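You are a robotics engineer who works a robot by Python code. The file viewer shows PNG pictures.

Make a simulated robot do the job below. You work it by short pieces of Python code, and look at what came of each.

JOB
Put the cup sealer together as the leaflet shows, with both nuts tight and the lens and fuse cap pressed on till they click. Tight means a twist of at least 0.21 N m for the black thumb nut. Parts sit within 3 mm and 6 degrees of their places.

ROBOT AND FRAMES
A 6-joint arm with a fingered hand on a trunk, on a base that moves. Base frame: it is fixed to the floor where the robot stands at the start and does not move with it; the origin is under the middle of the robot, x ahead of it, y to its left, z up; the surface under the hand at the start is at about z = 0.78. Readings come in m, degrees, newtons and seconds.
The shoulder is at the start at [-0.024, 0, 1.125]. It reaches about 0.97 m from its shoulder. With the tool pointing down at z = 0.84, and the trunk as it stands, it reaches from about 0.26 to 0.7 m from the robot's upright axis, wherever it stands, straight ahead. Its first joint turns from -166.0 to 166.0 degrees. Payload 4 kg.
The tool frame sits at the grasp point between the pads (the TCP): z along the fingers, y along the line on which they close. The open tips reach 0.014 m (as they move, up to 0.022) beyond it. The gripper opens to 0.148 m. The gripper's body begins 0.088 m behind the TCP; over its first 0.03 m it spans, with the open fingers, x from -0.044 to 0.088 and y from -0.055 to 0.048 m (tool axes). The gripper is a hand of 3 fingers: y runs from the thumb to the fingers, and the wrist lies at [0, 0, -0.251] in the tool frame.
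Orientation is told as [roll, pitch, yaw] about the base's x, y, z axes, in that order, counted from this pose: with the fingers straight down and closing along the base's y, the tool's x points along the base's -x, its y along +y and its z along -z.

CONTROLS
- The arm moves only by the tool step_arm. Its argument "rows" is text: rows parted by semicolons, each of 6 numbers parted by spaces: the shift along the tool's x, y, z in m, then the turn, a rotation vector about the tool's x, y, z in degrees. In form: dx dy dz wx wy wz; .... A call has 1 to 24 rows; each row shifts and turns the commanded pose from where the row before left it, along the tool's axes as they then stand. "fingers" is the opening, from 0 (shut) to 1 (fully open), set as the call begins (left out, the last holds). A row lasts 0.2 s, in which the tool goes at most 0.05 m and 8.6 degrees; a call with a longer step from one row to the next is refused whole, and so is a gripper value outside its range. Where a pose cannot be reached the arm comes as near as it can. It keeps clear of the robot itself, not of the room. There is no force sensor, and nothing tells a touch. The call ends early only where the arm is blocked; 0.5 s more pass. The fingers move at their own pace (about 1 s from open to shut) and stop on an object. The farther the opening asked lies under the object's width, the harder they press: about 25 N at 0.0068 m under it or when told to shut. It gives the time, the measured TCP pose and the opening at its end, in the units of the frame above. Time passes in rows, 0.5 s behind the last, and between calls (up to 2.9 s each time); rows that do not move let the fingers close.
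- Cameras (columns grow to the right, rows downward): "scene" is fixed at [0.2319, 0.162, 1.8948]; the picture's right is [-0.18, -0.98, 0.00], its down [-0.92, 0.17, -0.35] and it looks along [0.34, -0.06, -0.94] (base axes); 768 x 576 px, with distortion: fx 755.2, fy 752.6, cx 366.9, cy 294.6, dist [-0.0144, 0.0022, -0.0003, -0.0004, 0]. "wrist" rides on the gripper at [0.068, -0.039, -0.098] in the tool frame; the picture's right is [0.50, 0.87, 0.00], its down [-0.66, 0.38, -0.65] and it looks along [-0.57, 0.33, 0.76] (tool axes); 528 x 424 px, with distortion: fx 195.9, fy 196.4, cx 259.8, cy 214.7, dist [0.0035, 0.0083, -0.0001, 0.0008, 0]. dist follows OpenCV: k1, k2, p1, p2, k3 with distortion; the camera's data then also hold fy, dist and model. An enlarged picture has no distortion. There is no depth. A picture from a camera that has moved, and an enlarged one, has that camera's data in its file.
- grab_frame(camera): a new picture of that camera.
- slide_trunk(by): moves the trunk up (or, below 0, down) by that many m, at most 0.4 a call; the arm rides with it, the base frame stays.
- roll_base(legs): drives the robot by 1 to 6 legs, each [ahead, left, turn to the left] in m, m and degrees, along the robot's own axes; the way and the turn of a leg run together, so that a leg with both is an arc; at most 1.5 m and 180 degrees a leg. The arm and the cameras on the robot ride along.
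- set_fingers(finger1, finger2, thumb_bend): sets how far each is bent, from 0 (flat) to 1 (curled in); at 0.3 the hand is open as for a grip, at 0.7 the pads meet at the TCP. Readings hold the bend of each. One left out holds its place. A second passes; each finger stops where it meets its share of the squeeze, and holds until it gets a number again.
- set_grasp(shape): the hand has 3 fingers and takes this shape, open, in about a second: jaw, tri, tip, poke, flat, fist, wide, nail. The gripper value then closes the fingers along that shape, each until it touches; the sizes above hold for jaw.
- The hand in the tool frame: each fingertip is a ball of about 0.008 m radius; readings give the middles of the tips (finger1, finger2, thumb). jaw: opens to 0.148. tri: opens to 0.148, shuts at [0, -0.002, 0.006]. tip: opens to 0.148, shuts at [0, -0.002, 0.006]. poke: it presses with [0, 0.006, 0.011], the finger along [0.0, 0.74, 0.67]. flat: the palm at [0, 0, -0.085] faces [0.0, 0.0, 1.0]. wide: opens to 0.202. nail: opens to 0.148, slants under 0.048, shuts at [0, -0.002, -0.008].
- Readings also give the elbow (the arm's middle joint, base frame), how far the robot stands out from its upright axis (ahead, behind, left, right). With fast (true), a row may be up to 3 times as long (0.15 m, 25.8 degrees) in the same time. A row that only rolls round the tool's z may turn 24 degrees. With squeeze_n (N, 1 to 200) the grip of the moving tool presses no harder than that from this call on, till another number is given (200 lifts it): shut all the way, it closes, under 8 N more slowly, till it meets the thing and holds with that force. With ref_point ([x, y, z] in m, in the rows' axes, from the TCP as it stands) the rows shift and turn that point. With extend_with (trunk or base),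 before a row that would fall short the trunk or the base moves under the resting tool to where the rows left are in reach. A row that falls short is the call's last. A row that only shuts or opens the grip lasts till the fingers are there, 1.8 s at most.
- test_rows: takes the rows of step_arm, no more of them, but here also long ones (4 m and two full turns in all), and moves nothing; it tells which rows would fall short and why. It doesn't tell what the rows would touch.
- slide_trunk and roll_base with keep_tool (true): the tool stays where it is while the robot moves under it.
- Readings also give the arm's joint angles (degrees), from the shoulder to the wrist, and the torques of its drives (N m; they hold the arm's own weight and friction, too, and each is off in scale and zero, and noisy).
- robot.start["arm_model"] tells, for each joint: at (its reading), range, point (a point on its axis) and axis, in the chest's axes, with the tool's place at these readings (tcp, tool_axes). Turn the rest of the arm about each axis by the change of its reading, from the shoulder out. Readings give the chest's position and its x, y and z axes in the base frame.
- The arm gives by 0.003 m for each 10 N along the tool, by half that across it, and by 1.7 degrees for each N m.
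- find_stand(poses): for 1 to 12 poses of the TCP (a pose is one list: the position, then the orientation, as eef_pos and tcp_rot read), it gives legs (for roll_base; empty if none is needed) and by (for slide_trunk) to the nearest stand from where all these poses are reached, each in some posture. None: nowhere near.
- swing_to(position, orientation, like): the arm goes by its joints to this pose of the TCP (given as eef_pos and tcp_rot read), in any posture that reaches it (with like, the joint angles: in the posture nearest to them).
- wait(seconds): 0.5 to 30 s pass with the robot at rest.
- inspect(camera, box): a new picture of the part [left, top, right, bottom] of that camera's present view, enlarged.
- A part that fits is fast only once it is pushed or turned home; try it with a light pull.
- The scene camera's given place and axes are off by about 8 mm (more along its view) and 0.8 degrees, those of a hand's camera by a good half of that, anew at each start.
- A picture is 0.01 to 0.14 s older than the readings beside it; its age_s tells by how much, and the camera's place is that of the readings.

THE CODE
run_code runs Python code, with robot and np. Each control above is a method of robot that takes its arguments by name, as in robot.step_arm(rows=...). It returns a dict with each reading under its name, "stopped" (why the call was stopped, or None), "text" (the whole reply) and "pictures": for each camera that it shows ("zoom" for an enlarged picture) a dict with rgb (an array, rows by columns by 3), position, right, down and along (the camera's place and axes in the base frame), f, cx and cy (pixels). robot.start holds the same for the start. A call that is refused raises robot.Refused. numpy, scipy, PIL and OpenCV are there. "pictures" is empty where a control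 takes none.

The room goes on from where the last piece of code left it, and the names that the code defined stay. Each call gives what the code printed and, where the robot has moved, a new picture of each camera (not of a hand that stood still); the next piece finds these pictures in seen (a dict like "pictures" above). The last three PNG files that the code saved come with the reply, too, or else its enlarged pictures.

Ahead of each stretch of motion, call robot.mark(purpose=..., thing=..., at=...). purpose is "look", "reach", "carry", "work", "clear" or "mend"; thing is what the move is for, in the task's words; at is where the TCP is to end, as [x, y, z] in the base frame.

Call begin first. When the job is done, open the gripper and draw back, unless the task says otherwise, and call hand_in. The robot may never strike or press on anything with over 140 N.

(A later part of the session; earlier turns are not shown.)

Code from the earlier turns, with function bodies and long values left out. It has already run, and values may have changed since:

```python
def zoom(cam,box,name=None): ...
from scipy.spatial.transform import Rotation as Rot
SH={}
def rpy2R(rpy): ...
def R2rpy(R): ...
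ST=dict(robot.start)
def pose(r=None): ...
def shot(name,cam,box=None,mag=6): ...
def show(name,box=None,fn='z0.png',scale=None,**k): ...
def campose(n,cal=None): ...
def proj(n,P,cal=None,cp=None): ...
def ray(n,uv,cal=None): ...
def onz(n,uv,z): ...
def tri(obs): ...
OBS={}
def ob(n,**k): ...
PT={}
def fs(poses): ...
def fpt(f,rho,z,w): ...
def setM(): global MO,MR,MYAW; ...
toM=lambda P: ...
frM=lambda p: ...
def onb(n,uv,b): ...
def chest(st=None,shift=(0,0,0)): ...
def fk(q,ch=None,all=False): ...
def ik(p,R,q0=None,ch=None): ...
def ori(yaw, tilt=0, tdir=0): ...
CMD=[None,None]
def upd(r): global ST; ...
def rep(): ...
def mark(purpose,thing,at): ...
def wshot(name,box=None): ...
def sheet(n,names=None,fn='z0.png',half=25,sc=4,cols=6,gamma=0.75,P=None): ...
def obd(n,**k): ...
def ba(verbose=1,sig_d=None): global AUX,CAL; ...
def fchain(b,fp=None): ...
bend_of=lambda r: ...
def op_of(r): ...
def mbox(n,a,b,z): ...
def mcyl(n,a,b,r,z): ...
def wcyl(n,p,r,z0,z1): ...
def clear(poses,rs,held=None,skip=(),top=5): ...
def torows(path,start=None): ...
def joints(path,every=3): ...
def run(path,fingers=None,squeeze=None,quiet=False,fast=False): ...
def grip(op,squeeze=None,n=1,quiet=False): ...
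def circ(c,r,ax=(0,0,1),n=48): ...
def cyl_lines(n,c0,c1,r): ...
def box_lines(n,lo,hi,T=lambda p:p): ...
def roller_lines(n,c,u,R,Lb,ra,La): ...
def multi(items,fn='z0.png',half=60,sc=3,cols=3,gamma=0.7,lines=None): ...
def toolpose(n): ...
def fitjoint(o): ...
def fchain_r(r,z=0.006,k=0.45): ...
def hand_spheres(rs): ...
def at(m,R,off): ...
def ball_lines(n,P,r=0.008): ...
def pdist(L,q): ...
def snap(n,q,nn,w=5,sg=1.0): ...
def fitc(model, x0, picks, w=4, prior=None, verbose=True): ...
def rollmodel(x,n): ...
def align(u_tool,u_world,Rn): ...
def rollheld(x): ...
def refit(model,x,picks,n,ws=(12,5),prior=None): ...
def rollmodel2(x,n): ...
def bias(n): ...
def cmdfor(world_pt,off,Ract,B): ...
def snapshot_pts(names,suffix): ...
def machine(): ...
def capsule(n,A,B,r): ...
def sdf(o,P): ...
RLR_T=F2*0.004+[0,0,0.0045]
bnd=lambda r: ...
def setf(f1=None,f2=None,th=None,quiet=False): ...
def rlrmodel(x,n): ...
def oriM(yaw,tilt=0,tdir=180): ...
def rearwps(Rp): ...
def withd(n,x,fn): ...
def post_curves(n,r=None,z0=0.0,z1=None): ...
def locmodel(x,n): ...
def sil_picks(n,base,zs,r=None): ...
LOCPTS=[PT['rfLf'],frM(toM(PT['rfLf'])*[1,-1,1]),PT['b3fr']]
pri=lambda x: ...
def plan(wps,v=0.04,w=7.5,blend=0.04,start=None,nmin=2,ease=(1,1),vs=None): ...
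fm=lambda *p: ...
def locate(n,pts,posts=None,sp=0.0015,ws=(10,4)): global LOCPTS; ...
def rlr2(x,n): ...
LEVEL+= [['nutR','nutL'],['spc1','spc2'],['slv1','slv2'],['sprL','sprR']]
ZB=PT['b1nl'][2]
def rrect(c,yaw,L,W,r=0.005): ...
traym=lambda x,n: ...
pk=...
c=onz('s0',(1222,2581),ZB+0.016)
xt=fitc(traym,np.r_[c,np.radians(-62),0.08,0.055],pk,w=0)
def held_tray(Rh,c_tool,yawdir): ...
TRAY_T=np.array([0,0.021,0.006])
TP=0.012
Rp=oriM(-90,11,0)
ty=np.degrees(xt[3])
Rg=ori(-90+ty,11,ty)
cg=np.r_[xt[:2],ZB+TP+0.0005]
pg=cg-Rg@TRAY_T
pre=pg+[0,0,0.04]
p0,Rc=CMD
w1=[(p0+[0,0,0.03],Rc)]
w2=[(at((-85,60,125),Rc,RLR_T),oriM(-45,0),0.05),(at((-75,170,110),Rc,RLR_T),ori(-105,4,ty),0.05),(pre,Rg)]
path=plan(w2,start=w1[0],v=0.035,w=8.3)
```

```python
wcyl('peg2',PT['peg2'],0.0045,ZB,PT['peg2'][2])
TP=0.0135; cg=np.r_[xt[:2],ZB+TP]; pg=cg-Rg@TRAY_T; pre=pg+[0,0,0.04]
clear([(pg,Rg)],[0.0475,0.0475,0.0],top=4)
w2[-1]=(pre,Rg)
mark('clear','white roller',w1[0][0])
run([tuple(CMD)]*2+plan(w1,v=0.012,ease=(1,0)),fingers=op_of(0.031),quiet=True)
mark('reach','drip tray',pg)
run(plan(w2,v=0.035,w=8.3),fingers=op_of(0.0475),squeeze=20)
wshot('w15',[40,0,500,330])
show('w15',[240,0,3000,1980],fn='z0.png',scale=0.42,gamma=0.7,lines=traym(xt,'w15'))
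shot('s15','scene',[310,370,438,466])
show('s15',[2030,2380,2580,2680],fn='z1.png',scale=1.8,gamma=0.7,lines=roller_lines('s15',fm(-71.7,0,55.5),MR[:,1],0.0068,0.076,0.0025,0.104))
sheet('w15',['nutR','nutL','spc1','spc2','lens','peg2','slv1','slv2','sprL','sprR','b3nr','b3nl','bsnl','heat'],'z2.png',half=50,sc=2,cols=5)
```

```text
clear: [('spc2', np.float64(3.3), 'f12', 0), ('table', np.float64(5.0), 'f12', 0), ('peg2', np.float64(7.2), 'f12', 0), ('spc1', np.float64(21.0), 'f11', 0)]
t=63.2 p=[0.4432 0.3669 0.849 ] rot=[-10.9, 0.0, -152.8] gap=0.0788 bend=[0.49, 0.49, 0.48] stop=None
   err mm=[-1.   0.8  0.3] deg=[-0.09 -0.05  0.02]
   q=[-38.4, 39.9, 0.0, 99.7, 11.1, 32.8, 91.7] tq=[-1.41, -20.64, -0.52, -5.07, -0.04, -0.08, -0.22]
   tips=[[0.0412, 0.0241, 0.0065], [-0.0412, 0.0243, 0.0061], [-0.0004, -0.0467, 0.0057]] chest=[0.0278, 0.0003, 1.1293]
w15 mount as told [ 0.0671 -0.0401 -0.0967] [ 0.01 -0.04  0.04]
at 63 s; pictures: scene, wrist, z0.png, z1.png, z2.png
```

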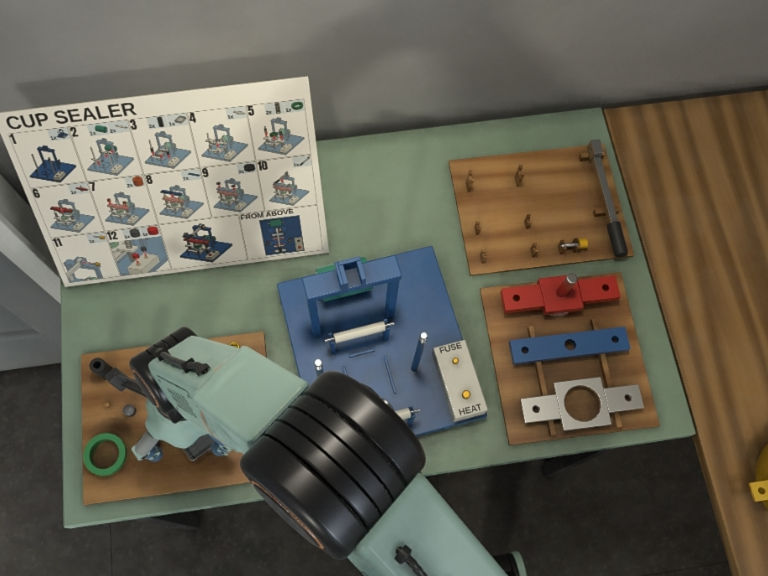

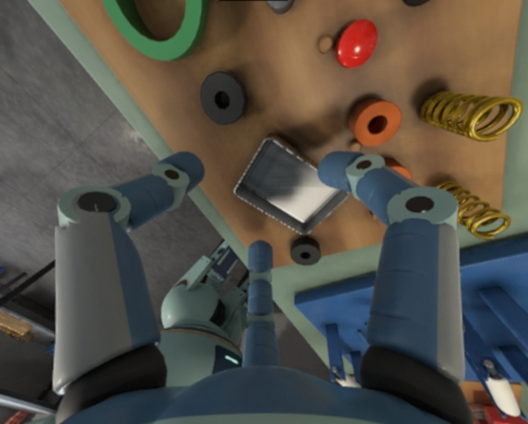

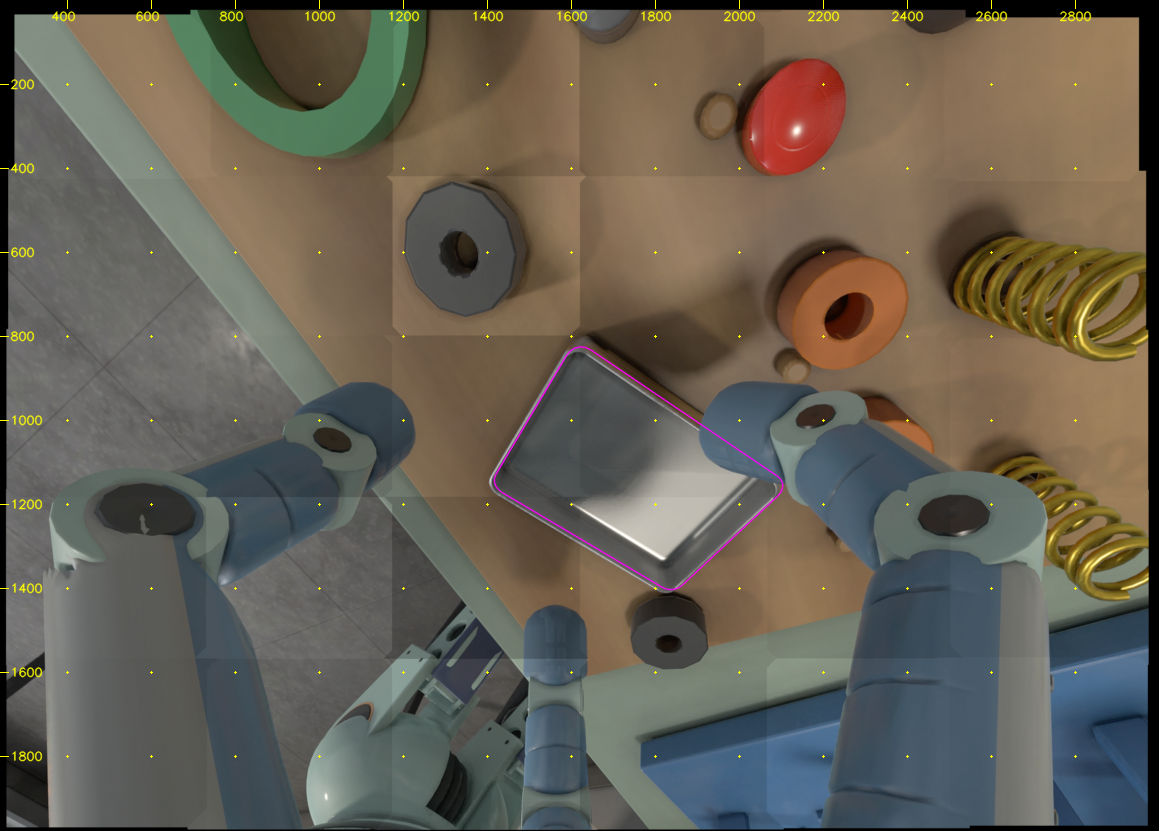

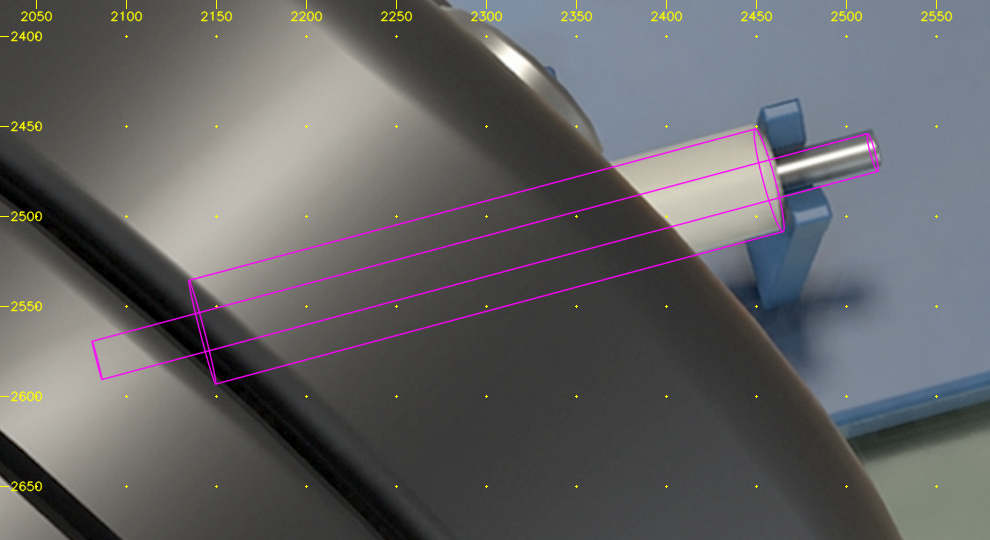

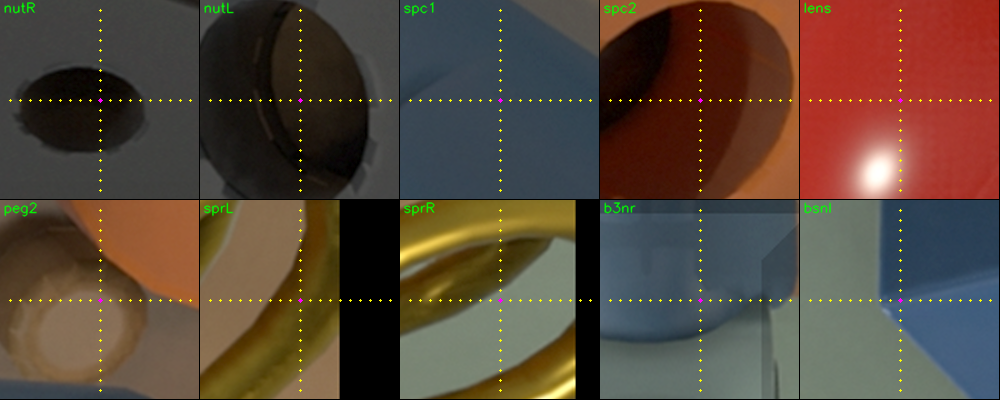

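```python
def ellfit(n,c,r,ax=None,w=10,show_=False,angles=None):
    # snap a projected horizontal circle (centre c, radius r) to the picture; returns the image of the fitted centre and the radius
    def m(x,nn): return [proj(nn,circ(np.r_[x[:2],c[2]],x[2]))]
    x=np.r_[c[:2],r]; idx=angles if angles is not None else range(0,48,3)
    for ww in(w,max(3,w//2),3):
        L=m(x,n)[0]; pk=[]
        for i in idx:
            _,F,nn=pdist(L,(L[i]+L[i+1])/2); pk.append((n,0,snap(n,F,nn,ww)))
        x=fitc(m,x,pk,w=0,verbose=False)
    res=np.array([pdist(m(x,n)[0],p[2])[0] for p in pk]); uv=proj(n,np.r_[x[:2],c[2]])
    print(n,'centre',uv.round(1),'r',round(x[2]*1e3,2),'med res',np.median(np.abs(res)).round(1),'max',np.abs(res).max().round(1))
    return uv,x,m(x,n)
c=onz('w15',(2247,742),PT['spc2'][2]); uv,xx,L1=ellfit('w15',onz('w15',(2259,757),PT['spc2'][2]),0.013)
ob('w15',spc2=tuple(uv))
uv,xx,L2=ellfit('w15',onz('w15',(1331,600),PT['nutL'][2]),0.0157,w=12); ob('w15',nutL=tuple(uv))
obd('w15',nutR=(-9.5,5),peg2=(-8.5,13),bsnl=(-8,5)); ob('w13',bsnl=(2251,794))
obd('w13',barL=(-2,-1.5),redL=(-1.5,-0.5),pl1=(2,-1))
for a,r in dict(spc1=0.013,spc2=0.013,nutR=0.0157,nutL=0.0157,slv1=0.0105,slv2=0.0105).items():
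    uv,xx,_=ellfit('s0',PT[a],r,w=4); print(a,uv-OBS[a]['s0']); 
    if a[:3]!='nut': ob('s0',**{a:tuple(uv)})
ba(); machine(); ZB=PT['b1nl'][2]
for a in 'nutR nutL spc1 spc2 slv1 slv2 sprL sprR lens peg2'.split(): print(a,PT[a],round((PT[a][2]-ZB)*1e3,1))
show('w15',[1150,400,2450,1480],fn='z0.png',scale=0.9,gamma=0.7,lines=traym(xt,'w15')+L1+L2)
```

```text
w15 centre [2259.2  753.2] r 13.01 med res 0.4 max 1.0
w15 centre [1329.5  603.6] r 15.48 med res 1.0 max 2.3
s0 centre [1291.7 2281. ] r 12.98 med res 0.2 max 0.7
spc1 [-0.3259 -0.9607]
s0 centre [1111.5 2303.5] r 12.95 med res 0.2 max 1.7
spc2 [-0.4971 -0.4537]
s0 centre [1540.2 2601.2] r 15.41 med res 0.7 max 2.2
nutR [ 0.2021 -1.7998]
s0 centre [ 882.3 2674.9] r 15.44 med res 0.5 max 1.8
nutL [-1.7259 -2.1098]
s0 centre [ 853.9 2154.9] r 10.81 med res 0.3 max 1.2
slv1 [-1.1238 -1.0871]
s0 centre [ 578.6 2191. ] r 10.88 med res 0.3 max 1.3
slv2 [-1.388  -0.9732]
scene [-2.9 -0.4 11.7] [-0.49  0.81 -0.15] sd [1.4 1.7 1.8] [0.08 0.07 0.06]
wrist [ 67.7 -40.3 -97.9] [-0.04  0.14 -0.13] sd [0.3 0.3 1.8] [0.07 0.07 0.07]
aux [ 0.078  -0.0171  0.0664 -0.0482  0.0085  0.0087] hand res 1.2
w0 [-0.2 -0.8  0.3] [ 0.02 -0.02  0.02]
w1 [ 0.1 -0.1 -0.4] [ 0.04 -0.01  0.06]
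w13 [ 0.1 -0.3  0.3] [ 0.05 -0.   -0.04]
w15 [ 0.8 -0.1 -0.7] [ 0.03 -0.    0.05]
w2 [0.2 0.2 0.1] [0.02 0.02 0.03]
w3 [-0.3  0.7  0.5] [-0.01 -0.   -0.01]
w4 [-0.2  0.5  0.3] [ 0.05 -0.04 -0.05]
w6 [-0.3 -0.1 -0.7] [-0.1   0.1  -0.13]
MO [0.4826 0.0991 0.8001] 4.7001984148767475 postR sd [0.4 0.6 1.8] span 0.1398798026515262 board 0.7856199522181494
nutR [0.4336 0.2748 0.8037] 18.1
nutL [0.4443 0.4322 0.8037] 18.0
spc1 [0.5222 0.3239 0.8089] 23.3
spc2 [0.5243 0.3681 0.8089] 23.3
slv1 [0.564  0.4199 0.839 ] 53.4
slv2 [0.5668 0.4858 0.839 ] 53.4
sprL [0.5614 0.3543 0.8357] 50.1
sprR [0.5588 0.2883 0.8357] 50.1
lens [0.527  0.412  0.8007] 15.1
peg2 [0.5111 0.356  0.7965] 10.9
at 63 s; pictures: z0.png
```

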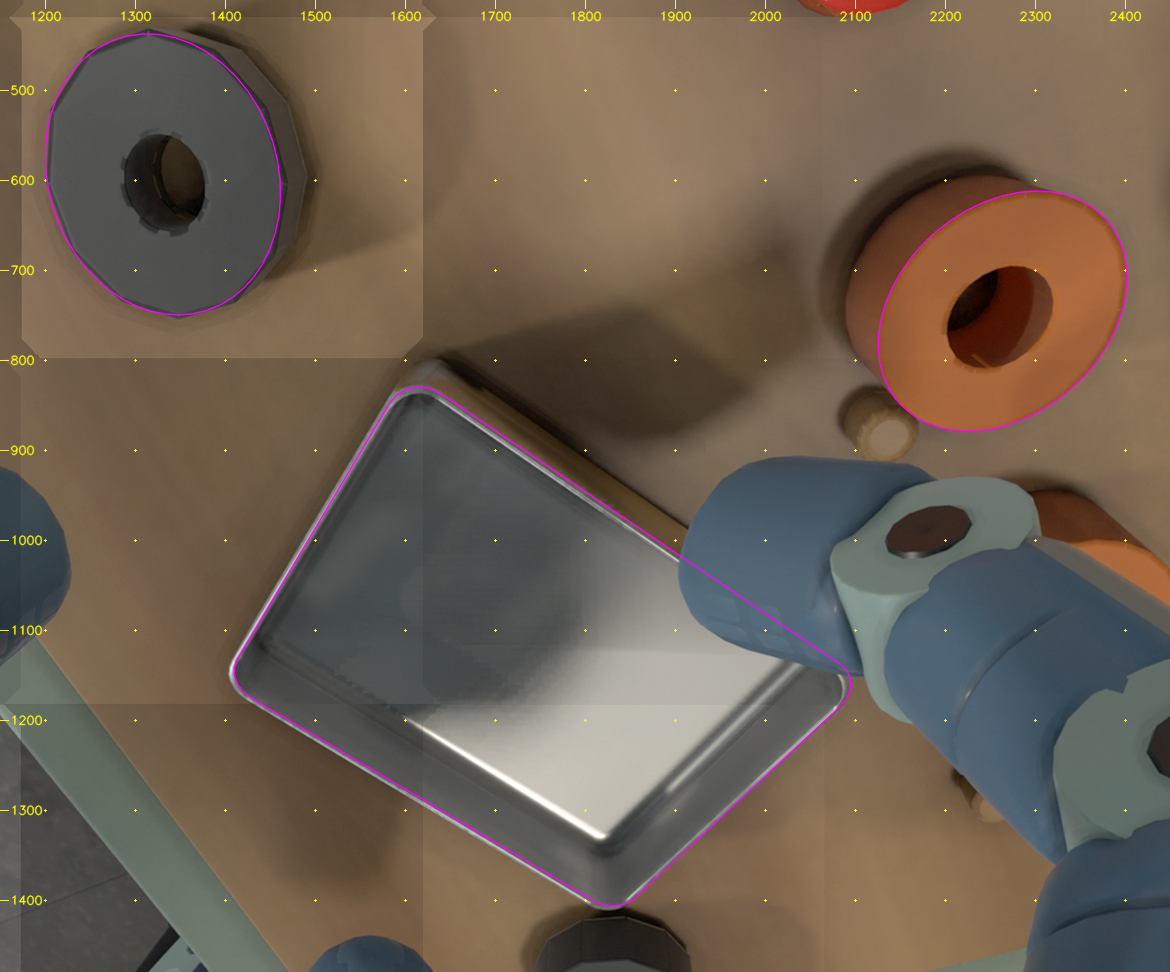

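```python
for a,r,n,q in [('spc1',0.013,'w13',[(2437,1446),(2470,1419),(2505,1408),(2530,1408)]),('slv1',0.0108,'w13',[(2700,1568),(2730,1551),(2765,1545)]),('nutR',0.0157,'w13',[(2455,1110),(2500,1068),(2560,1049)]),('spc2',0.013,'w15',[(2092,720),(2120,655),(2170,612)])]:
    x=fitc(lambda x,nn:[proj(nn,circ(np.r_[PT[a][:2],x[0]],r))],[ZB],[(n,0,p) for p in q],w=3,verbose=False); print(a,'bottom above ZB',(x[0]-ZB)*1e3,'height',(PT[a][2]-x[0])*1e3)
pk=[('s0',0,q) for q in[(1100,2526),(1200,2454),(1260,2411),(1340,2449),(1390,2520),(1350,2630),(1250,2702),(1190,2746),(1110,2718),(1060,2645)]]+[('w13',0,q) for q in[(2750,1210),(2900,1172),(3050,1134),(2660,1298),(2640,1378),(2750,1396),(2900,1362),(3040,1331),(3115,1283)]]
pk+=[('w15',0,q) for q in[(1550,900),(1470,1033),(1420,1115),(1470,1207),(1600,1284),(1750,1373),(1900,1358),(2050,1215),(1700,888),(1880,1008)]]
xt=fitc(traym,xt,pk,w=0); print(np.degrees(xt[3]),xt[2]-ZB)
B=bias('w15'); print(B[0]*1e3)
```

```text
spc1 bottom above ZB 3.385125489630658 height 19.91534290701036
slv1 bottom above ZB 3.4739081783626835 height 49.90523291239668
nutR bottom above ZB 5.68605220747842 height 12.401701798873344
spc2 bottom above ZB 4.01880094158702 height 19.241345695572786
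fit [  452.46   348.83   806.73 -1095.98    79.49    57.21] sd [0.06 0.06 0.07 2.43 0.12 0.11] 
  res [ 1.2  1.3  1.1  1.5  1.   0.8 -0.5 -0.6  0.1  0.3  0.8 -0.1 -1.   0.1 -1.  -1.  -1.2 -0.7  0.3 -1.3 -0.2  1.1 -0.1  0.1  0.5  0.6 -1.5 -0.9  0.3]
-62.794787684132196 0.02111119730797406
[-0.1836  0.6703 -0.3479]
at 63 s; pictures: none, as the robot has not moved
```

```python
LEVEL[3]=['b1nl','b1nr','b1fr','b1fl','b2nl','b2nr','b2fl','b2fr']; LEVEL.append(['b3fr','b3fl','b3nl','b3nr'])
obd('w13',b3nr=(10,6.5),b3fr=(7.5,5.5))
ba(); machine(); ZB=PT['b1nl'][2]; print(PT['b3fr'],ZB)
xt=fitc(traym,xt,pk,w=0,verbose=False); ZL=PT['spc1'][2]-0.020; print(xt,ZL)
B=bias('w15'); ty=np.degrees(xt[3]); Rg=ori(-90+ty,11,ty); TP=0.012
W=cmdfor(np.r_[xt[:2],ZL+TP],TRAY_T,Rg,B)
mark('reach','drip tray',W[0])
setf(th=0.75)
```

```text
scene [-2.7 -0.7 11.9] [-0.46  0.82 -0.16] sd [1.4 1.7 1.8] [0.08 0.07 0.06]
wrist [ 67.8 -40.4 -97.9] [-0.06  0.15 -0.14] sd [0.3 0.3 1.8] [0.07 0.07 0.07]
aux [ 0.078  -0.0172  0.0665 -0.0482  0.0086  0.0088] hand res 1.2
w0 [-0.2 -0.9  0.3] [ 0.06 -0.03  0.03]
w1 [ 0.2 -0.1 -0.4] [ 0.06 -0.02  0.06]
w13 [ 0.2 -0.3  0.3] [ 0.02  0.04 -0.05]
w15 [ 0.8  0.  -0.7] [0.02 0.   0.05]
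w2 [0.2 0.2 0.1] [0.02 0.02 0.02]
w3 [-0.4  0.7  0.5] [-0.01 -0.   -0.01]
w4 [-0.2  0.5  0.4] [ 0.07 -0.03 -0.05]
w6 [-0.4 -0.2 -0.6] [-0.1   0.1  -0.13]
MO [0.4826 0.0991 0.8002] 4.688231829011863 postR sd [0.4 0.5 1.9] span 0.13985952370662433 board 0.7855443276432268
[0.5903 0.2448 0.7887] 0.7855443276432268
[ 0.4525  0.349   0.8067 -1.0961  0.0795  0.0572] 0.7888193286039361
t=64.4 p=[0.4432 0.3667 0.849 ] rot=[-10.9, 0.0, -152.7] gap=0.0371 bend=[0.49, 0.49, 0.68] stop=None
   err mm=[-1.   0.6  0.3] deg=[-0.09 -0.05  0.12]
   q=[-38.4, 39.9, 0.0, 99.8, 11.1, 32.7, 91.5] tq=[-1.15, -20.98, -0.19, -4.96, 0.03, -0.14, -0.21]
   tips=[[0.0412, 0.0241, 0.0065], [-0.0412, 0.0243, 0.0061], [-0.0003, -0.0089, 0.0043]] chest=[0.0278, 0.0003, 1.1293]
at 64 s; pictures: scene, wrist
```

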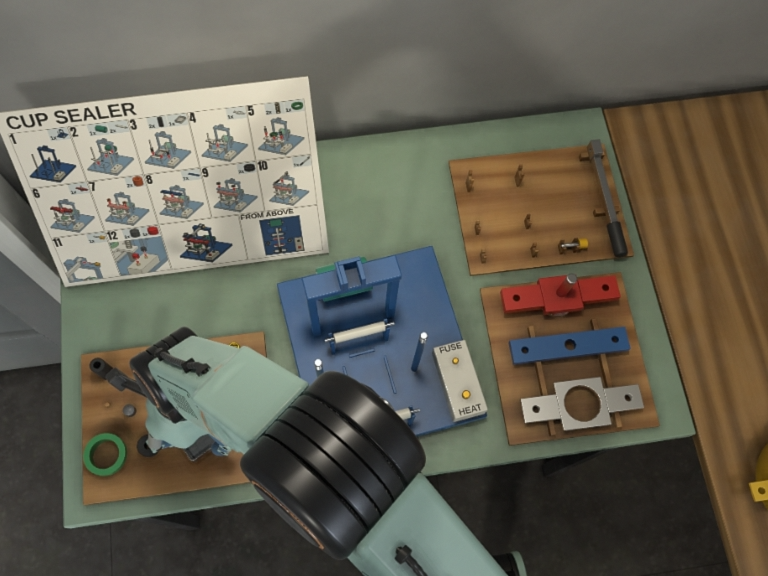

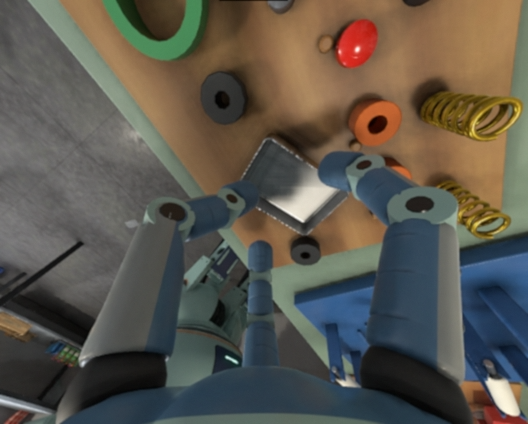

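```python
run(plan([W],v=0.012))
assert ST['bend'][2]>0.72
setf(0.7,0.7)
wshot('w16',[170,90,400,300])
def traytool(x,n):
    tp,tR=toolpose(n); R=tR@TR0@Rot.from_rotvec(x[3:6]).as_matrix(); c=tp+tR@x[:3]
    return [proj(n,c+rrect([0,0,0.0057],0,xt[4],xt[5])@R.T)]
TR0=Rg.T@Rot.from_euler('z',xt[3]).as_matrix(); x16=np.r_[TRAY_T,0,0,0]
show('w16',[1020,540,2400,1800],fn='z0.png',scale=0.75,gamma=0.7,lines=traytool(x16,'w16'))
```

```text
t=65.8 p=[0.444  0.3665 0.8112] rot=[-10.9, 0.0, -152.7] gap=0.032 bend=[0.49, 0.49, 0.76] stop=None
   err mm=[0.2 1.  0.1] deg=[-0.16 -0.09  0.18]
   q=[-38.0, 44.3, 0.0, 99.1, 12.5, 29.2, 89.5] tq=[-1.57, -21.43, -0.3, -4.66, 0.06, -0.2, -0.22]
   tips=[[0.0412, 0.0241, 0.0065], [-0.0412, 0.0243, 0.0061], [0.0, 0.0007, 0.0002]] chest=[0.0279, 0.0003, 1.1293]
t=67.1 p=[0.4447 0.3646 0.8137] rot=[-10.8, 0.1, -152.8] gap=0.0262 bend=[0.51, 0.51, 0.78] stop=None
   err mm=[ 0.9 -0.9  2.6] deg=[-0.2  -0.22  0.08]
   q=[-38.0, 44.1, 0.0, 99.1, 12.1, 29.4, 90.0] tq=[-2.13, -18.98, -0.44, -3.35, 0.02, -0.2, -0.24]
   tips=[[0.0353, 0.019, 0.0125], [-0.035, 0.0191, 0.0117], [-0.0001, 0.0022, -0.0007]] chest=[0.027, 0.0, 1.1303]
w16 mount as told [ 0.0671 -0.0407 -0.097 ] [-0.05  0.13 -0.04]
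at 67 s; pictures: scene, wrist, z0.png
```

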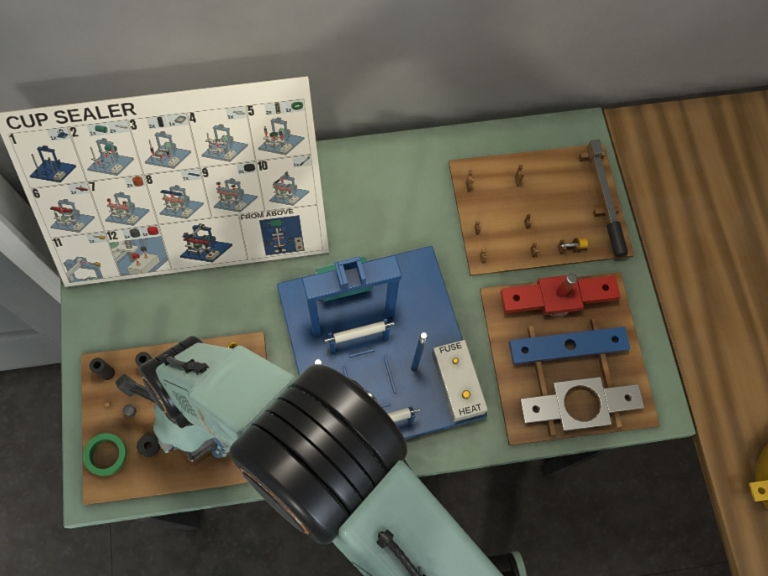

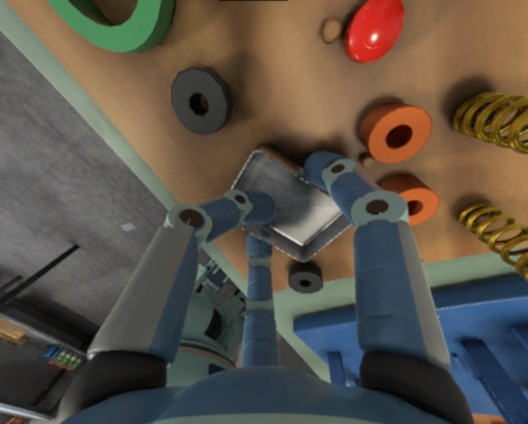

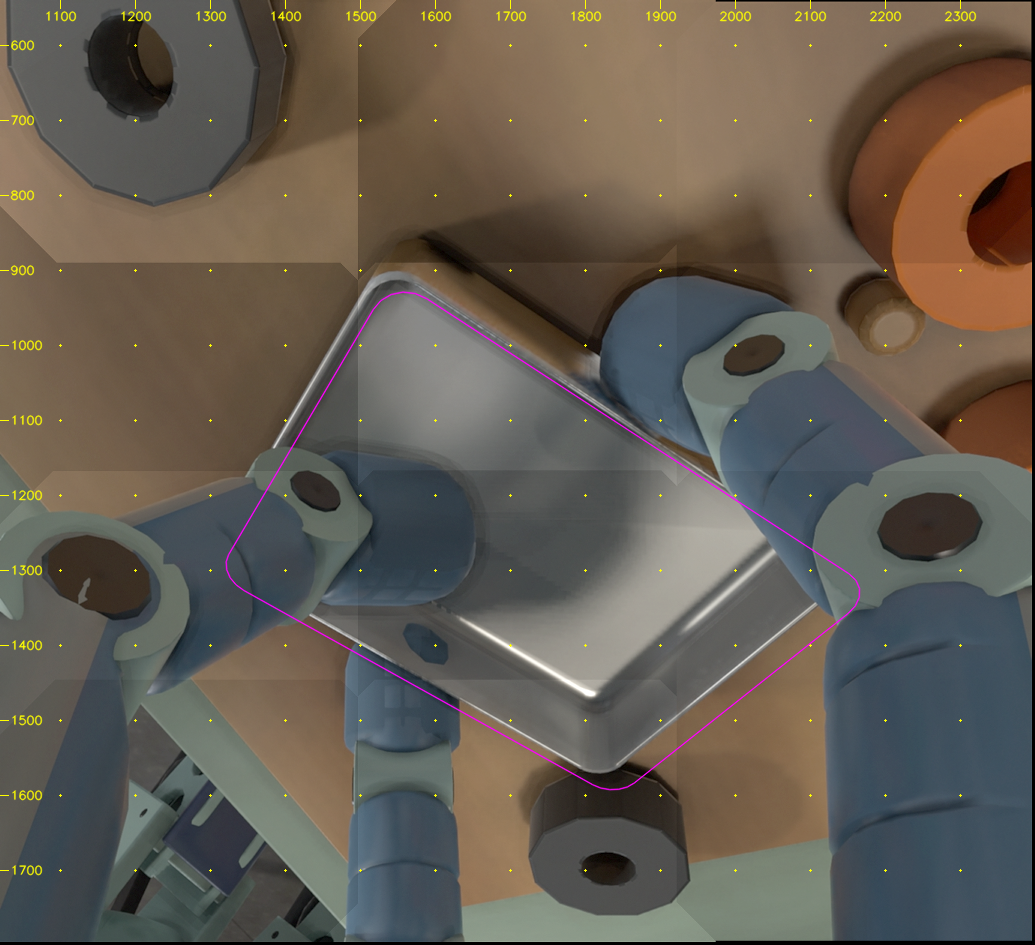

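```python
TRAY_T=np.array([0,0.0205,0.009]); Rp=oriM(-90,11,0)
Rmid=ori(-90-25,11,-25)
wps=[(CMD[0]+[0,0,0.025],CMD[1],0.008),(CMD[0]+[0,-0.03,0.15],CMD[1],0.06),(at((-5,110,215),Rmid,TRAY_T),Rmid,0.05),(at((0,0,212),Rp,TRAY_T),Rp,0.022),(at((0,0,32),Rp,TRAY_T),Rp)]
path=plan(wps,w=7.5,vs=[0.01,0.035,0.04,0.035,0.028]); joints(path)
clear(plan(wps,v=0.004,w=2)[5:],[0.041,0.041,0.0],held_tray(Rp,TRAY_T,np.radians(MYAW)),top=6)
mark('carry','drip tray',at((0,0,11),Rp,TRAY_T))
```

```text
22 rows; q end [-12.  34. 112.  -0.  38.   8.] min [-38.  15.  99.  -0.  29.   8.] max [-12.  44. 112.  13.  62.  92.] maxstep [ 3.  4.  2.  2.  5. 10.] err 0.0
clear: [('postR', np.float64(10.9), 'f21', 112), ('postL', np.float64(10.9), 'f11', 112), ('rrear', np.float64(13.6), 'held', 134), ('nutR', np.float64(14.3), 'held', 0), ('spc1', np.float64(15.9), 'held', 0), ('rfR', np.float64(18.1), 'held', 127)]
at 67 s; pictures: none, as the robot has not moved
```

```python
wps[-1]=(at((0,0,40),Rp,TRAY_T),Rp)
run(plan(wps,w=7.5,vs=[0.01,0.035,0.04,0.035,0.028]))
wshot('w17',[60,0,528,330]); SH['w17']['cmd']=tuple(CMD)
x16=np.r_[TRAY_T,0,0,0]
show('w17',[360,0,3168,1980],fn='z0.png',scale=0.42,gamma=0.6,lines=traytool(x16,'w17')+post_curves('w17'))
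show('w17',[1200,780,2300,1700],fn='z1.png',scale=1,gamma=0.6,lines=traytool(x16,'w17'))
```

```text
t=71.9 p=[0.4629 0.0978 0.8523] rot=[-11.1, 0.1, -85.6] gap=0.0262 bend=[0.51, 0.51, 0.79] stop=None
   err mm=[-1.3  0.2 -0.7] deg=[ 0.09  0.11 -0.29]
   q=[-12.5, 32.8, 0.0, 112.0, -0.1, 38.7, 8.4] tq=[-0.45, -19.44, -0.48, -3.94, -0.12, 0.05, -0.2]
   tips=[[0.0349, 0.0192, 0.012], [-0.0351, 0.0204, 0.0125], [0.0, 0.0018, -0.0027]] chest=[0.0273, 0.0004, 1.1302]
w17 mount as told [ 0.0679 -0.04   -0.0983] [-0.08 -0.03  0.13]
at 72 s; pictures: scene, wrist, z0.png, z1.png
```

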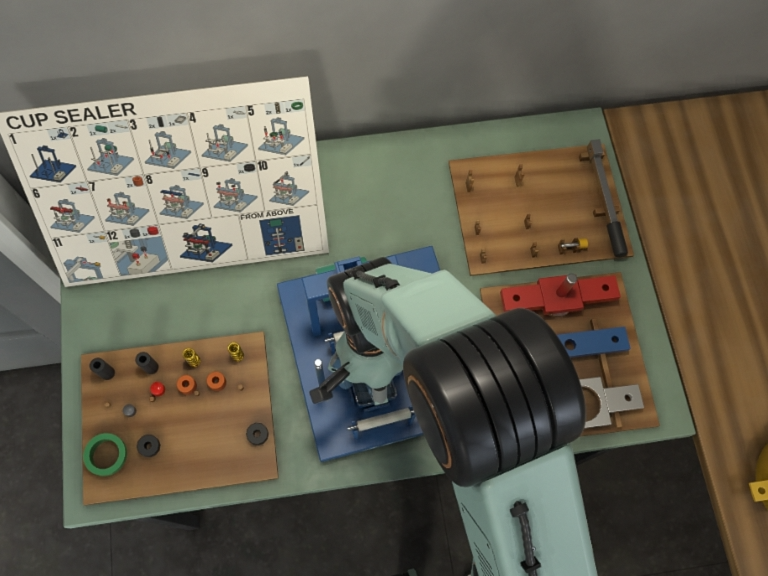

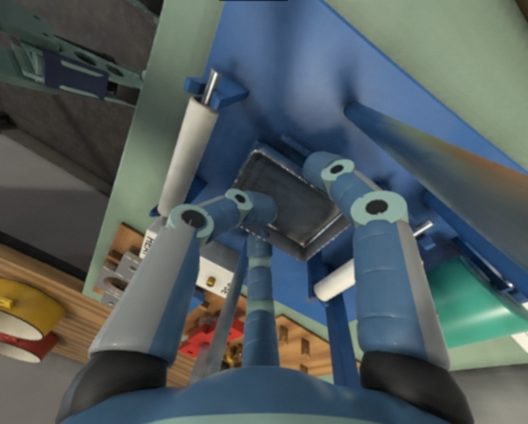

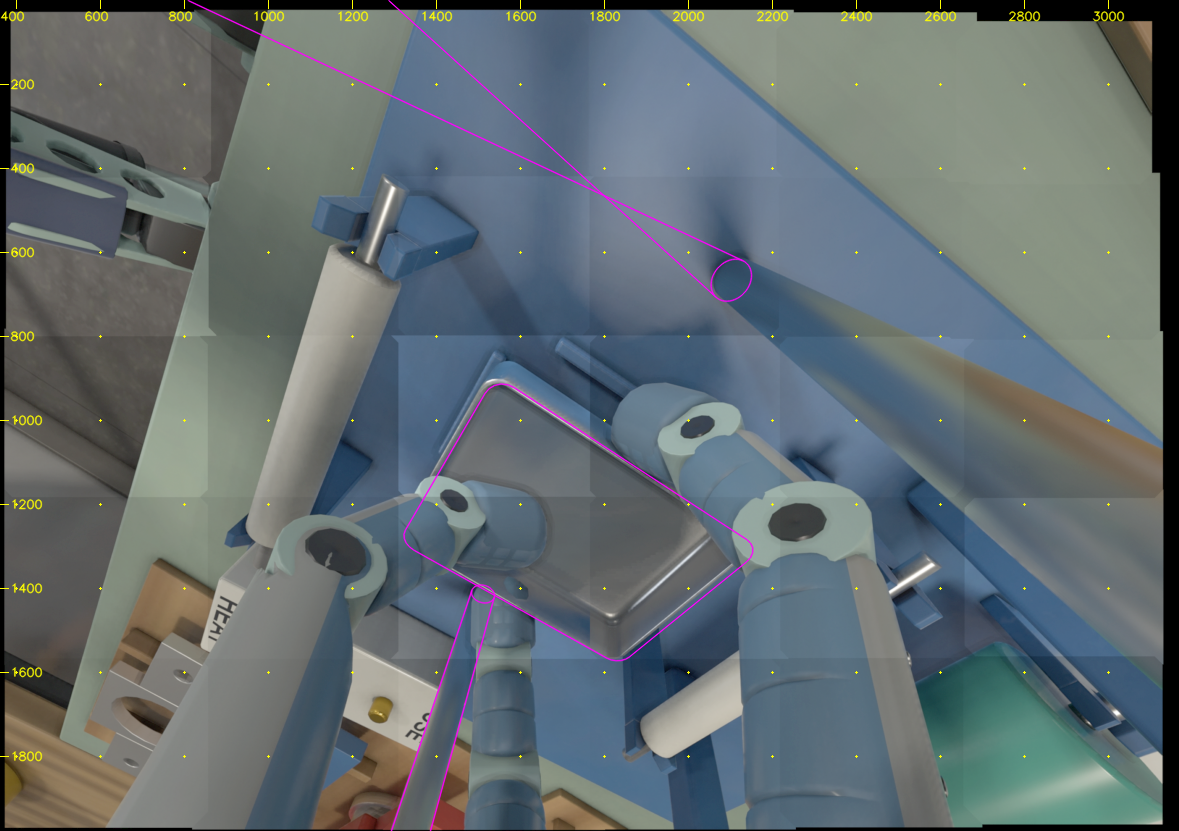

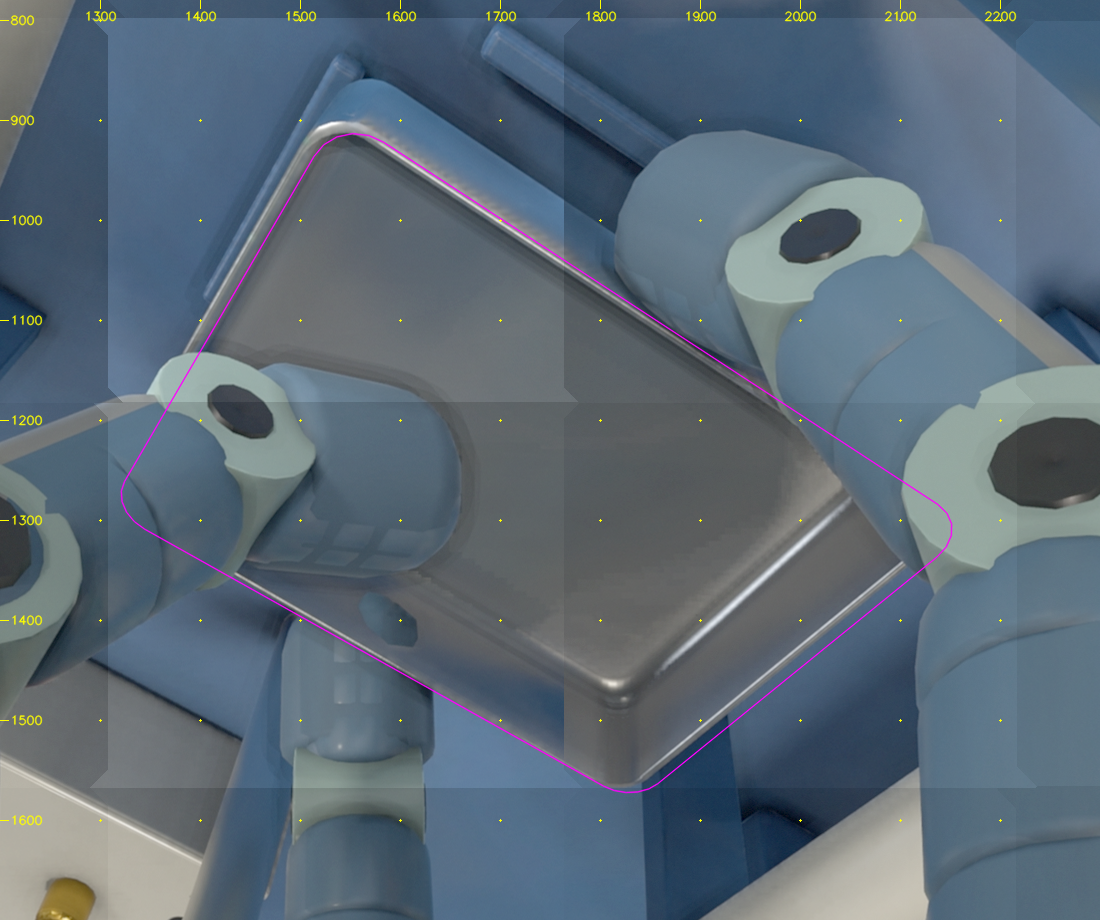

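```python
def sil_picks(n,base,zs,r=None):
    pk=[]
    for j,zz in enumerate(zs):
        for z in zz:
            M=post_curves(n,r,z/1e3,z/1e3+0.001)
            for s_ in(2,3): pk.append((base+4*j+s_,M[4*j+s_][0]))
    return pk
def locmodel(x,n):
    return withd(n,x,lambda: post_curves(n,x[6],ZR[0],ZR[1])+[proj(n,P)[None] for P in LOCPTS])
ZR=[0,0.11]
sheet('w17',['fuse','plL','plR','b1nl','b1nr','ffkL','b2nl','pl2'],'z1.png',half=50,sc=2,cols=5)
locate('w17',[],posts=[[15,30,45,60,72,82],[55,65]],ws=(12,5))
pk=[('w17',0,q) for q in[(1480,965),(1420,1070),(1392,1121),(1600,937),(1700,1004),(1800,1069),(1880,1122),(1450,1361),(1550,1418),(1700,1500),(1780,1546),(1900,1511),(2000,1428),(2090,1351)]]
x17=fitc(traytool,x16,pk,w=0,prior=lambda x:np.r_[x[3:5]/0.02,(x[2]-0.009)/0.002])
tp,tR=toolpose('w17'); Rt=tR@TR0@Rot.from_rotvec(x17[3:6]).as_matrix()
print(toM(tp+tR@x17[:3])*1e3,np.degrees(Rot.from_matrix(MR.T@Rt).as_rotvec()))
show('w17',[1100,350,2500,1750],fn='z0.png',scale=0.75,gamma=0.6,lines=traytool(x17,'w17')+post_curves('w17',None,0,0.1)+box_lines('w17',(-30,30,0),(30,34,4),lambda p:frM(p/1e3))+box_lines('w17',(-45,-20,0),(-41,20,4),lambda p:frM(p/1e3)))
```

```text
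fit [ 0.42 -0.53  0.   -2.06  0.53  0.8   4.94] sd [0.13 0.06 1.5  0.85 2.39 1.88 0.03] 
  res [-0.3  0.2 -0.3  0.2 -0.2 -0.  -0.2 -0.   0.3 -0.   0.3 -0.  -0.5  0.   0.8 -0.2  0.3 -0.4  0.  -0.8  0.2  0.3 -0.2]
bias vs cmd [-0.91 -0.35 -0.69] [-0.03  0.14 -0.24]
fit [ -0.77  19.62  10.93  13.88 -11.89   9.3 ] sd [0.16 0.11 0.25 4.21 6.37 3.7 ] 
  res [-0.5  0.7  0.2  1.9 -0.2 -0.5 -1.7  0.   0.7 -1.4 -0.5  1.1  0.8 -1.3  0.7 -0.6  1. ]
[-2.212  -1.1326 37.5465] [ 0.7794 -0.5438  0.2894]
at 72 s; pictures: z1.png, z0.png
```

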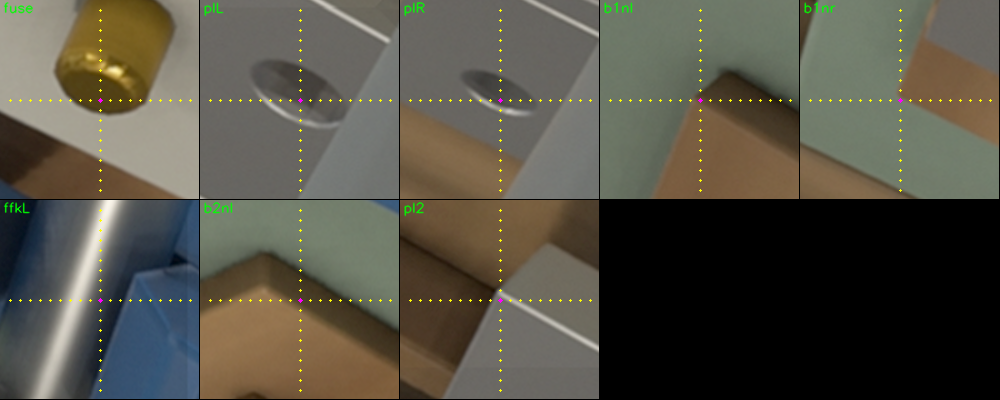

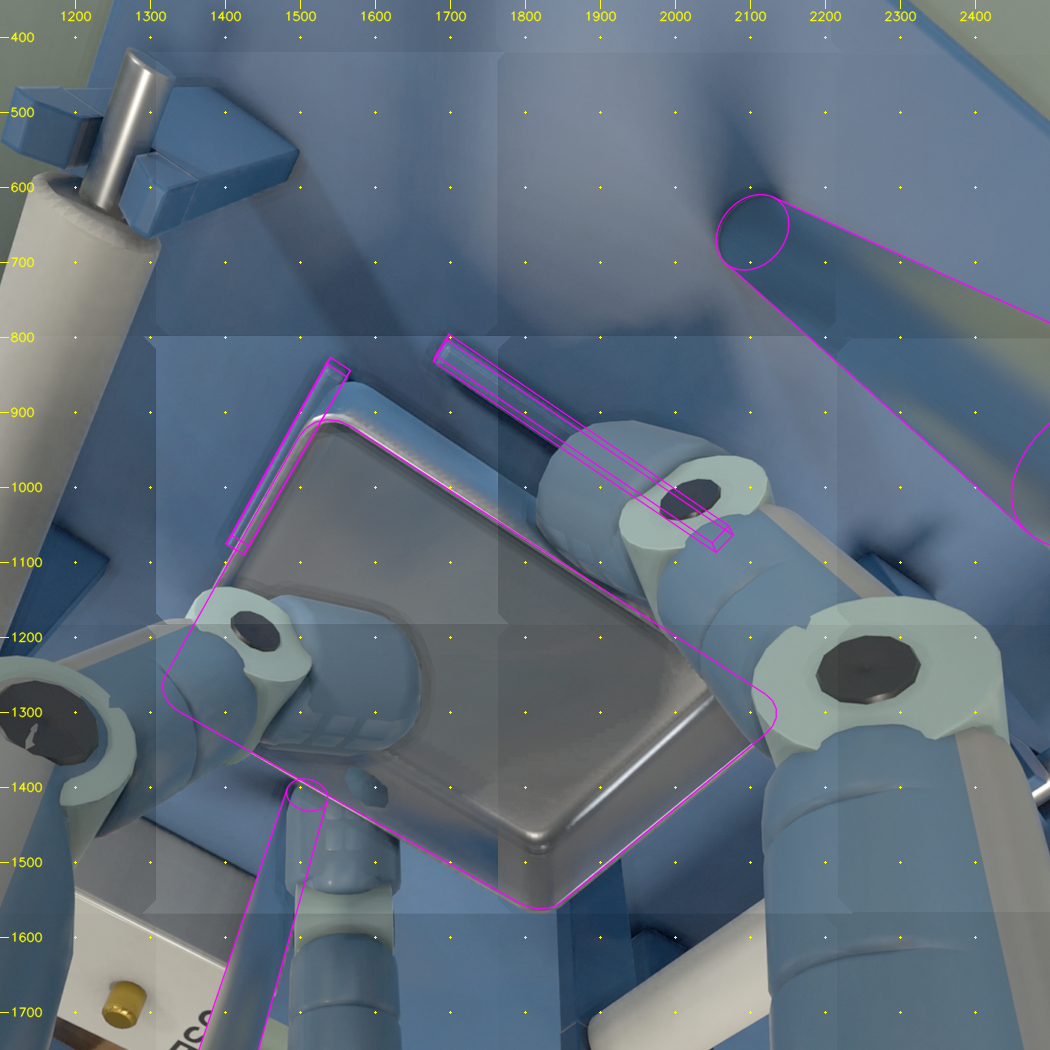

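```python
B=bias('w17'); dR=Rot.from_matrix(MR@Rt.T).as_rotvec()*[0.5,0.5,1]; Ra=Rot.from_rotvec(dR).as_matrix()@tR
W=[cmdfor(fm(0.1,0,z),x17[:3],Ra,B) for z in(27,13.0)]
mark('carry','drip tray',W[1][0])
run(plan([(*W[0],0.003),W[1]],v=0.006,w=1))
mark('clear','drip tray',W[1][0]+[0,0,0.2])
setf(bnd(0.047),bnd(0.047))
wshot('w18',[190,110,380,290])
TRF=lambda n,z=17.7:[proj(n,rrect(fm(0,0,z),np.radians(MYAW),xt[4],xt[5]))]
show('w18',[1140,660,2280,1740],fn='z0.png',scale=0.9,gamma=0.6,lines=TRF('w18'))
```

```text
t=73.6 p=[0.466  0.1003 0.8308] rot=[-10.7, -0.1, -85.7] gap=0.0255 bend=[0.52, 0.51, 0.77] stop=None
   err mm=[-0.5  1.2  2.3] deg=[ 0.33 -0.55 -0.1 ]
   q=[-12.8, 35.8, 0.0, 111.2, -0.4, 36.3, 8.9] tq=[-0.52, -16.9, -0.46, -2.58, -0.1, -0.1, -0.22]
   tips=[[0.0343, 0.0185, 0.0115], [-0.0353, 0.0195, 0.0126], [-0.0005, 0.0045, -0.0042]] chest=[0.027, 0.0003, 1.1303]
t=74.9 p=[0.4659 0.1003 0.828 ] rot=[-11.1, -0.5, -85.6] gap=0.0334 bend=[0.48, 0.48, 0.78] stop=None
   err mm=[-0.6  1.2 -0.5] deg=[-0.1  -0.18  0.  ]
   q=[-13.0, 36.2, 0.0, 111.0, -0.9, 36.5, 9.5] tq=[0.26, -19.34, -0.46, -3.88, -0.08, 0.06, -0.24]
   tips=[[0.0418, 0.024, 0.0066], [-0.0428, 0.0246, 0.0057], [0.0001, 0.0067, -0.0098]] chest=[0.0272, 0.0003, 1.1302]
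w18 mount as told [ 0.0674 -0.0414 -0.0976] [-0.01  0.05 -0.02]
at 75 s; pictures: scene, wrist, z0.png
```

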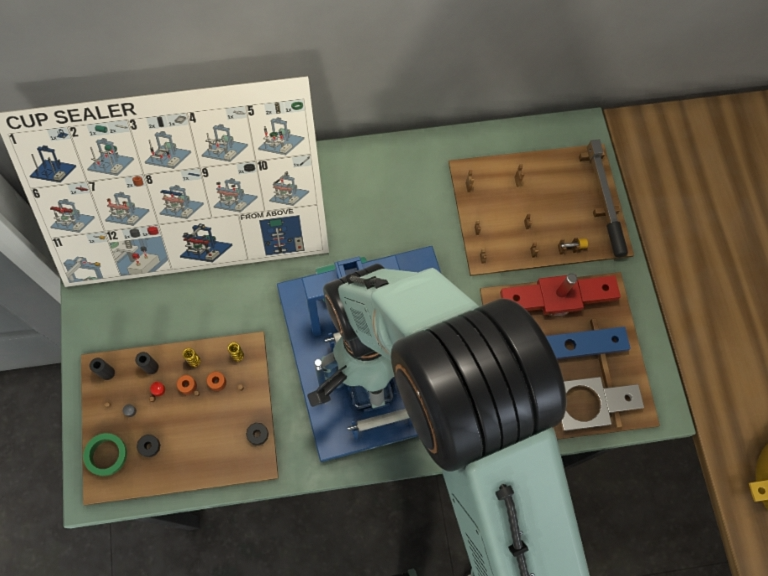

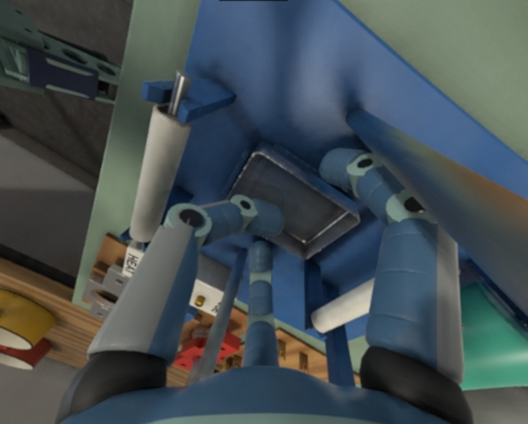

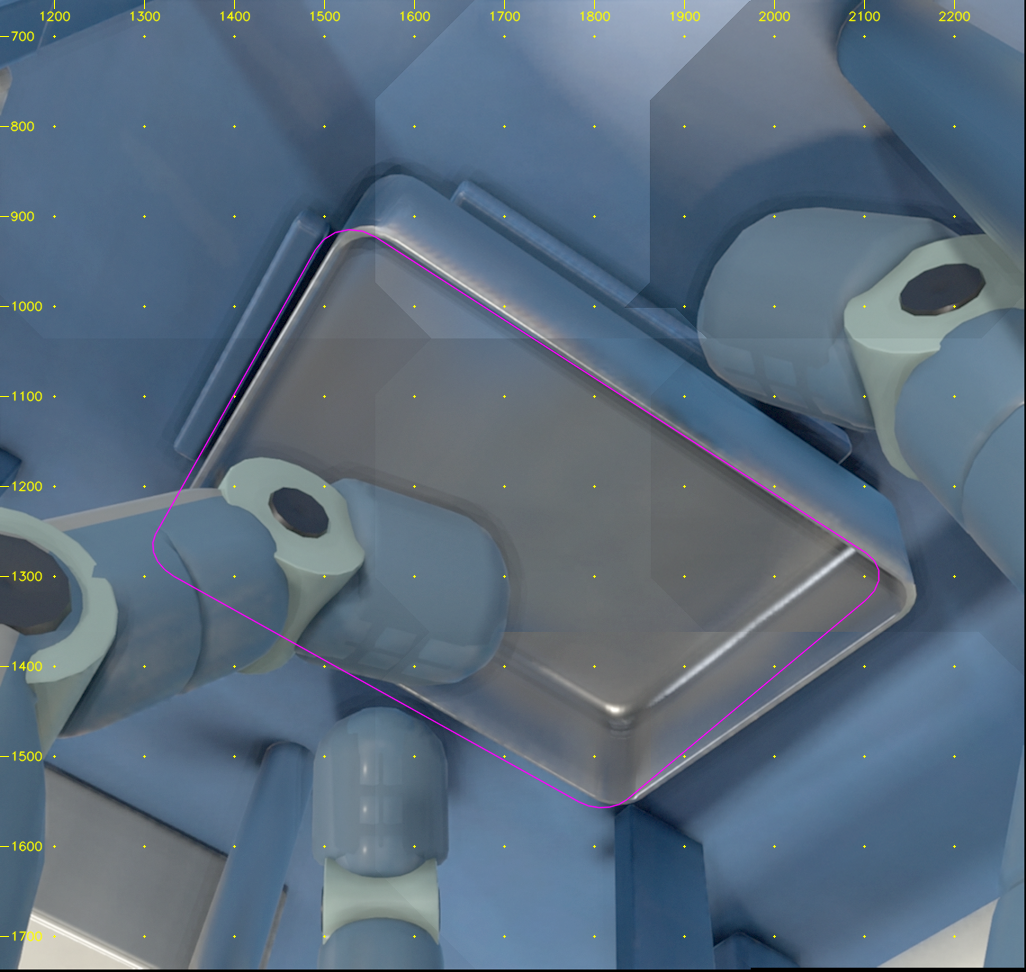

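```python
wshot('w18',[100,40,528,330]); SH['w18']['cmd']=tuple(CMD)
sheet('w18',['fuse','b1nl','pl2'],'z1.png',half=50,sc=2,cols=5)
locate('w18',[],posts=[[15,30,45,60,70],[15,30,45,60]],ws=(12,5))
def trayM(x,n):
    R=MR@Rot.from_rotvec(x[3:6]).as_matrix(); c=frM(x[:3])
    return [proj(n,c+rrect([0,0,0.0177],0,xt[4],xt[5])@R.T),proj(n,c+rrect([0,0,0.001],0,xt[4]+0.0005,xt[5]+0.0005)@R.T)]
pk=[('w18',0,q) for q in[(1490,966),(1430,1068),(1370,1172),(1600,935),(1700,1001),(1850,1102),(2000,1204),(2120,1284),(1590,1424),(1700,1491),(1780,1538),(1900,1509),(2000,1439),(2110,1362)]]
pk+=[('w18',1,q) for q in[(1620,870),(2100,1193)]]
x18=fitc(trayM,np.zeros(6),pk,w=0); print(np.degrees(x18[3:]))
show('w18',[1140,660,2280,1740],fn='z0.png',scale=0.9,gamma=0.6,lines=trayM(x18,'w18')+[(l,(0,255,255)) for l in box_lines('w18',(-30,30,0),(30,34,4),lambda p:frM(p/1e3))+box_lines('w18',(-45,-20,0),(-41,20,4),lambda p:frM(p/1e3))])
shot('s18','scene',[320,340,448,436])
show('s18',[2000,2200,2460,2520],fn='z2.png',scale=2.2,gamma=0.6,lines=trayM(x18,'s18'))
```

```text
w18 mount as told [ 0.0674 -0.0414 -0.0976] [-0.01  0.05 -0.02]
fit [-0.54 -0.4  -0.   -5.04  6.45 -2.33  5.01] sd [0.16 0.06 1.5  1.41 2.98 2.12 0.04] 
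  res [-1.8  2.  -2.7  1.3 -4.5  0.3  5.5 -0.7  4.5 -1.7 -0.8  2.   0.1 -0.8 -0.6 -0.   1.5 -1.  -0.4 -0.3 -0.  -1.9  2.5 -0.9  1.1]
bias vs cmd [-1.14  0.76 -0.51] [-0.38  0.19 -0.13]
fit [  0.82   2.92   1.45  67.57 -10.99 -12.64] sd [0.16 0.19 0.33 3.58 8.5  3.43] 
  res [-0.   0.3 -0.4  0.1  1.   0.7 -0.5 -0.1 -1.3  0.8  0.9 -2.1 -0.3  1.8 -3.5  1.2]
[ 3.8714 -0.6297 -0.7239]
at 75 s; pictures: z1.png, z0.png, z2.png
```

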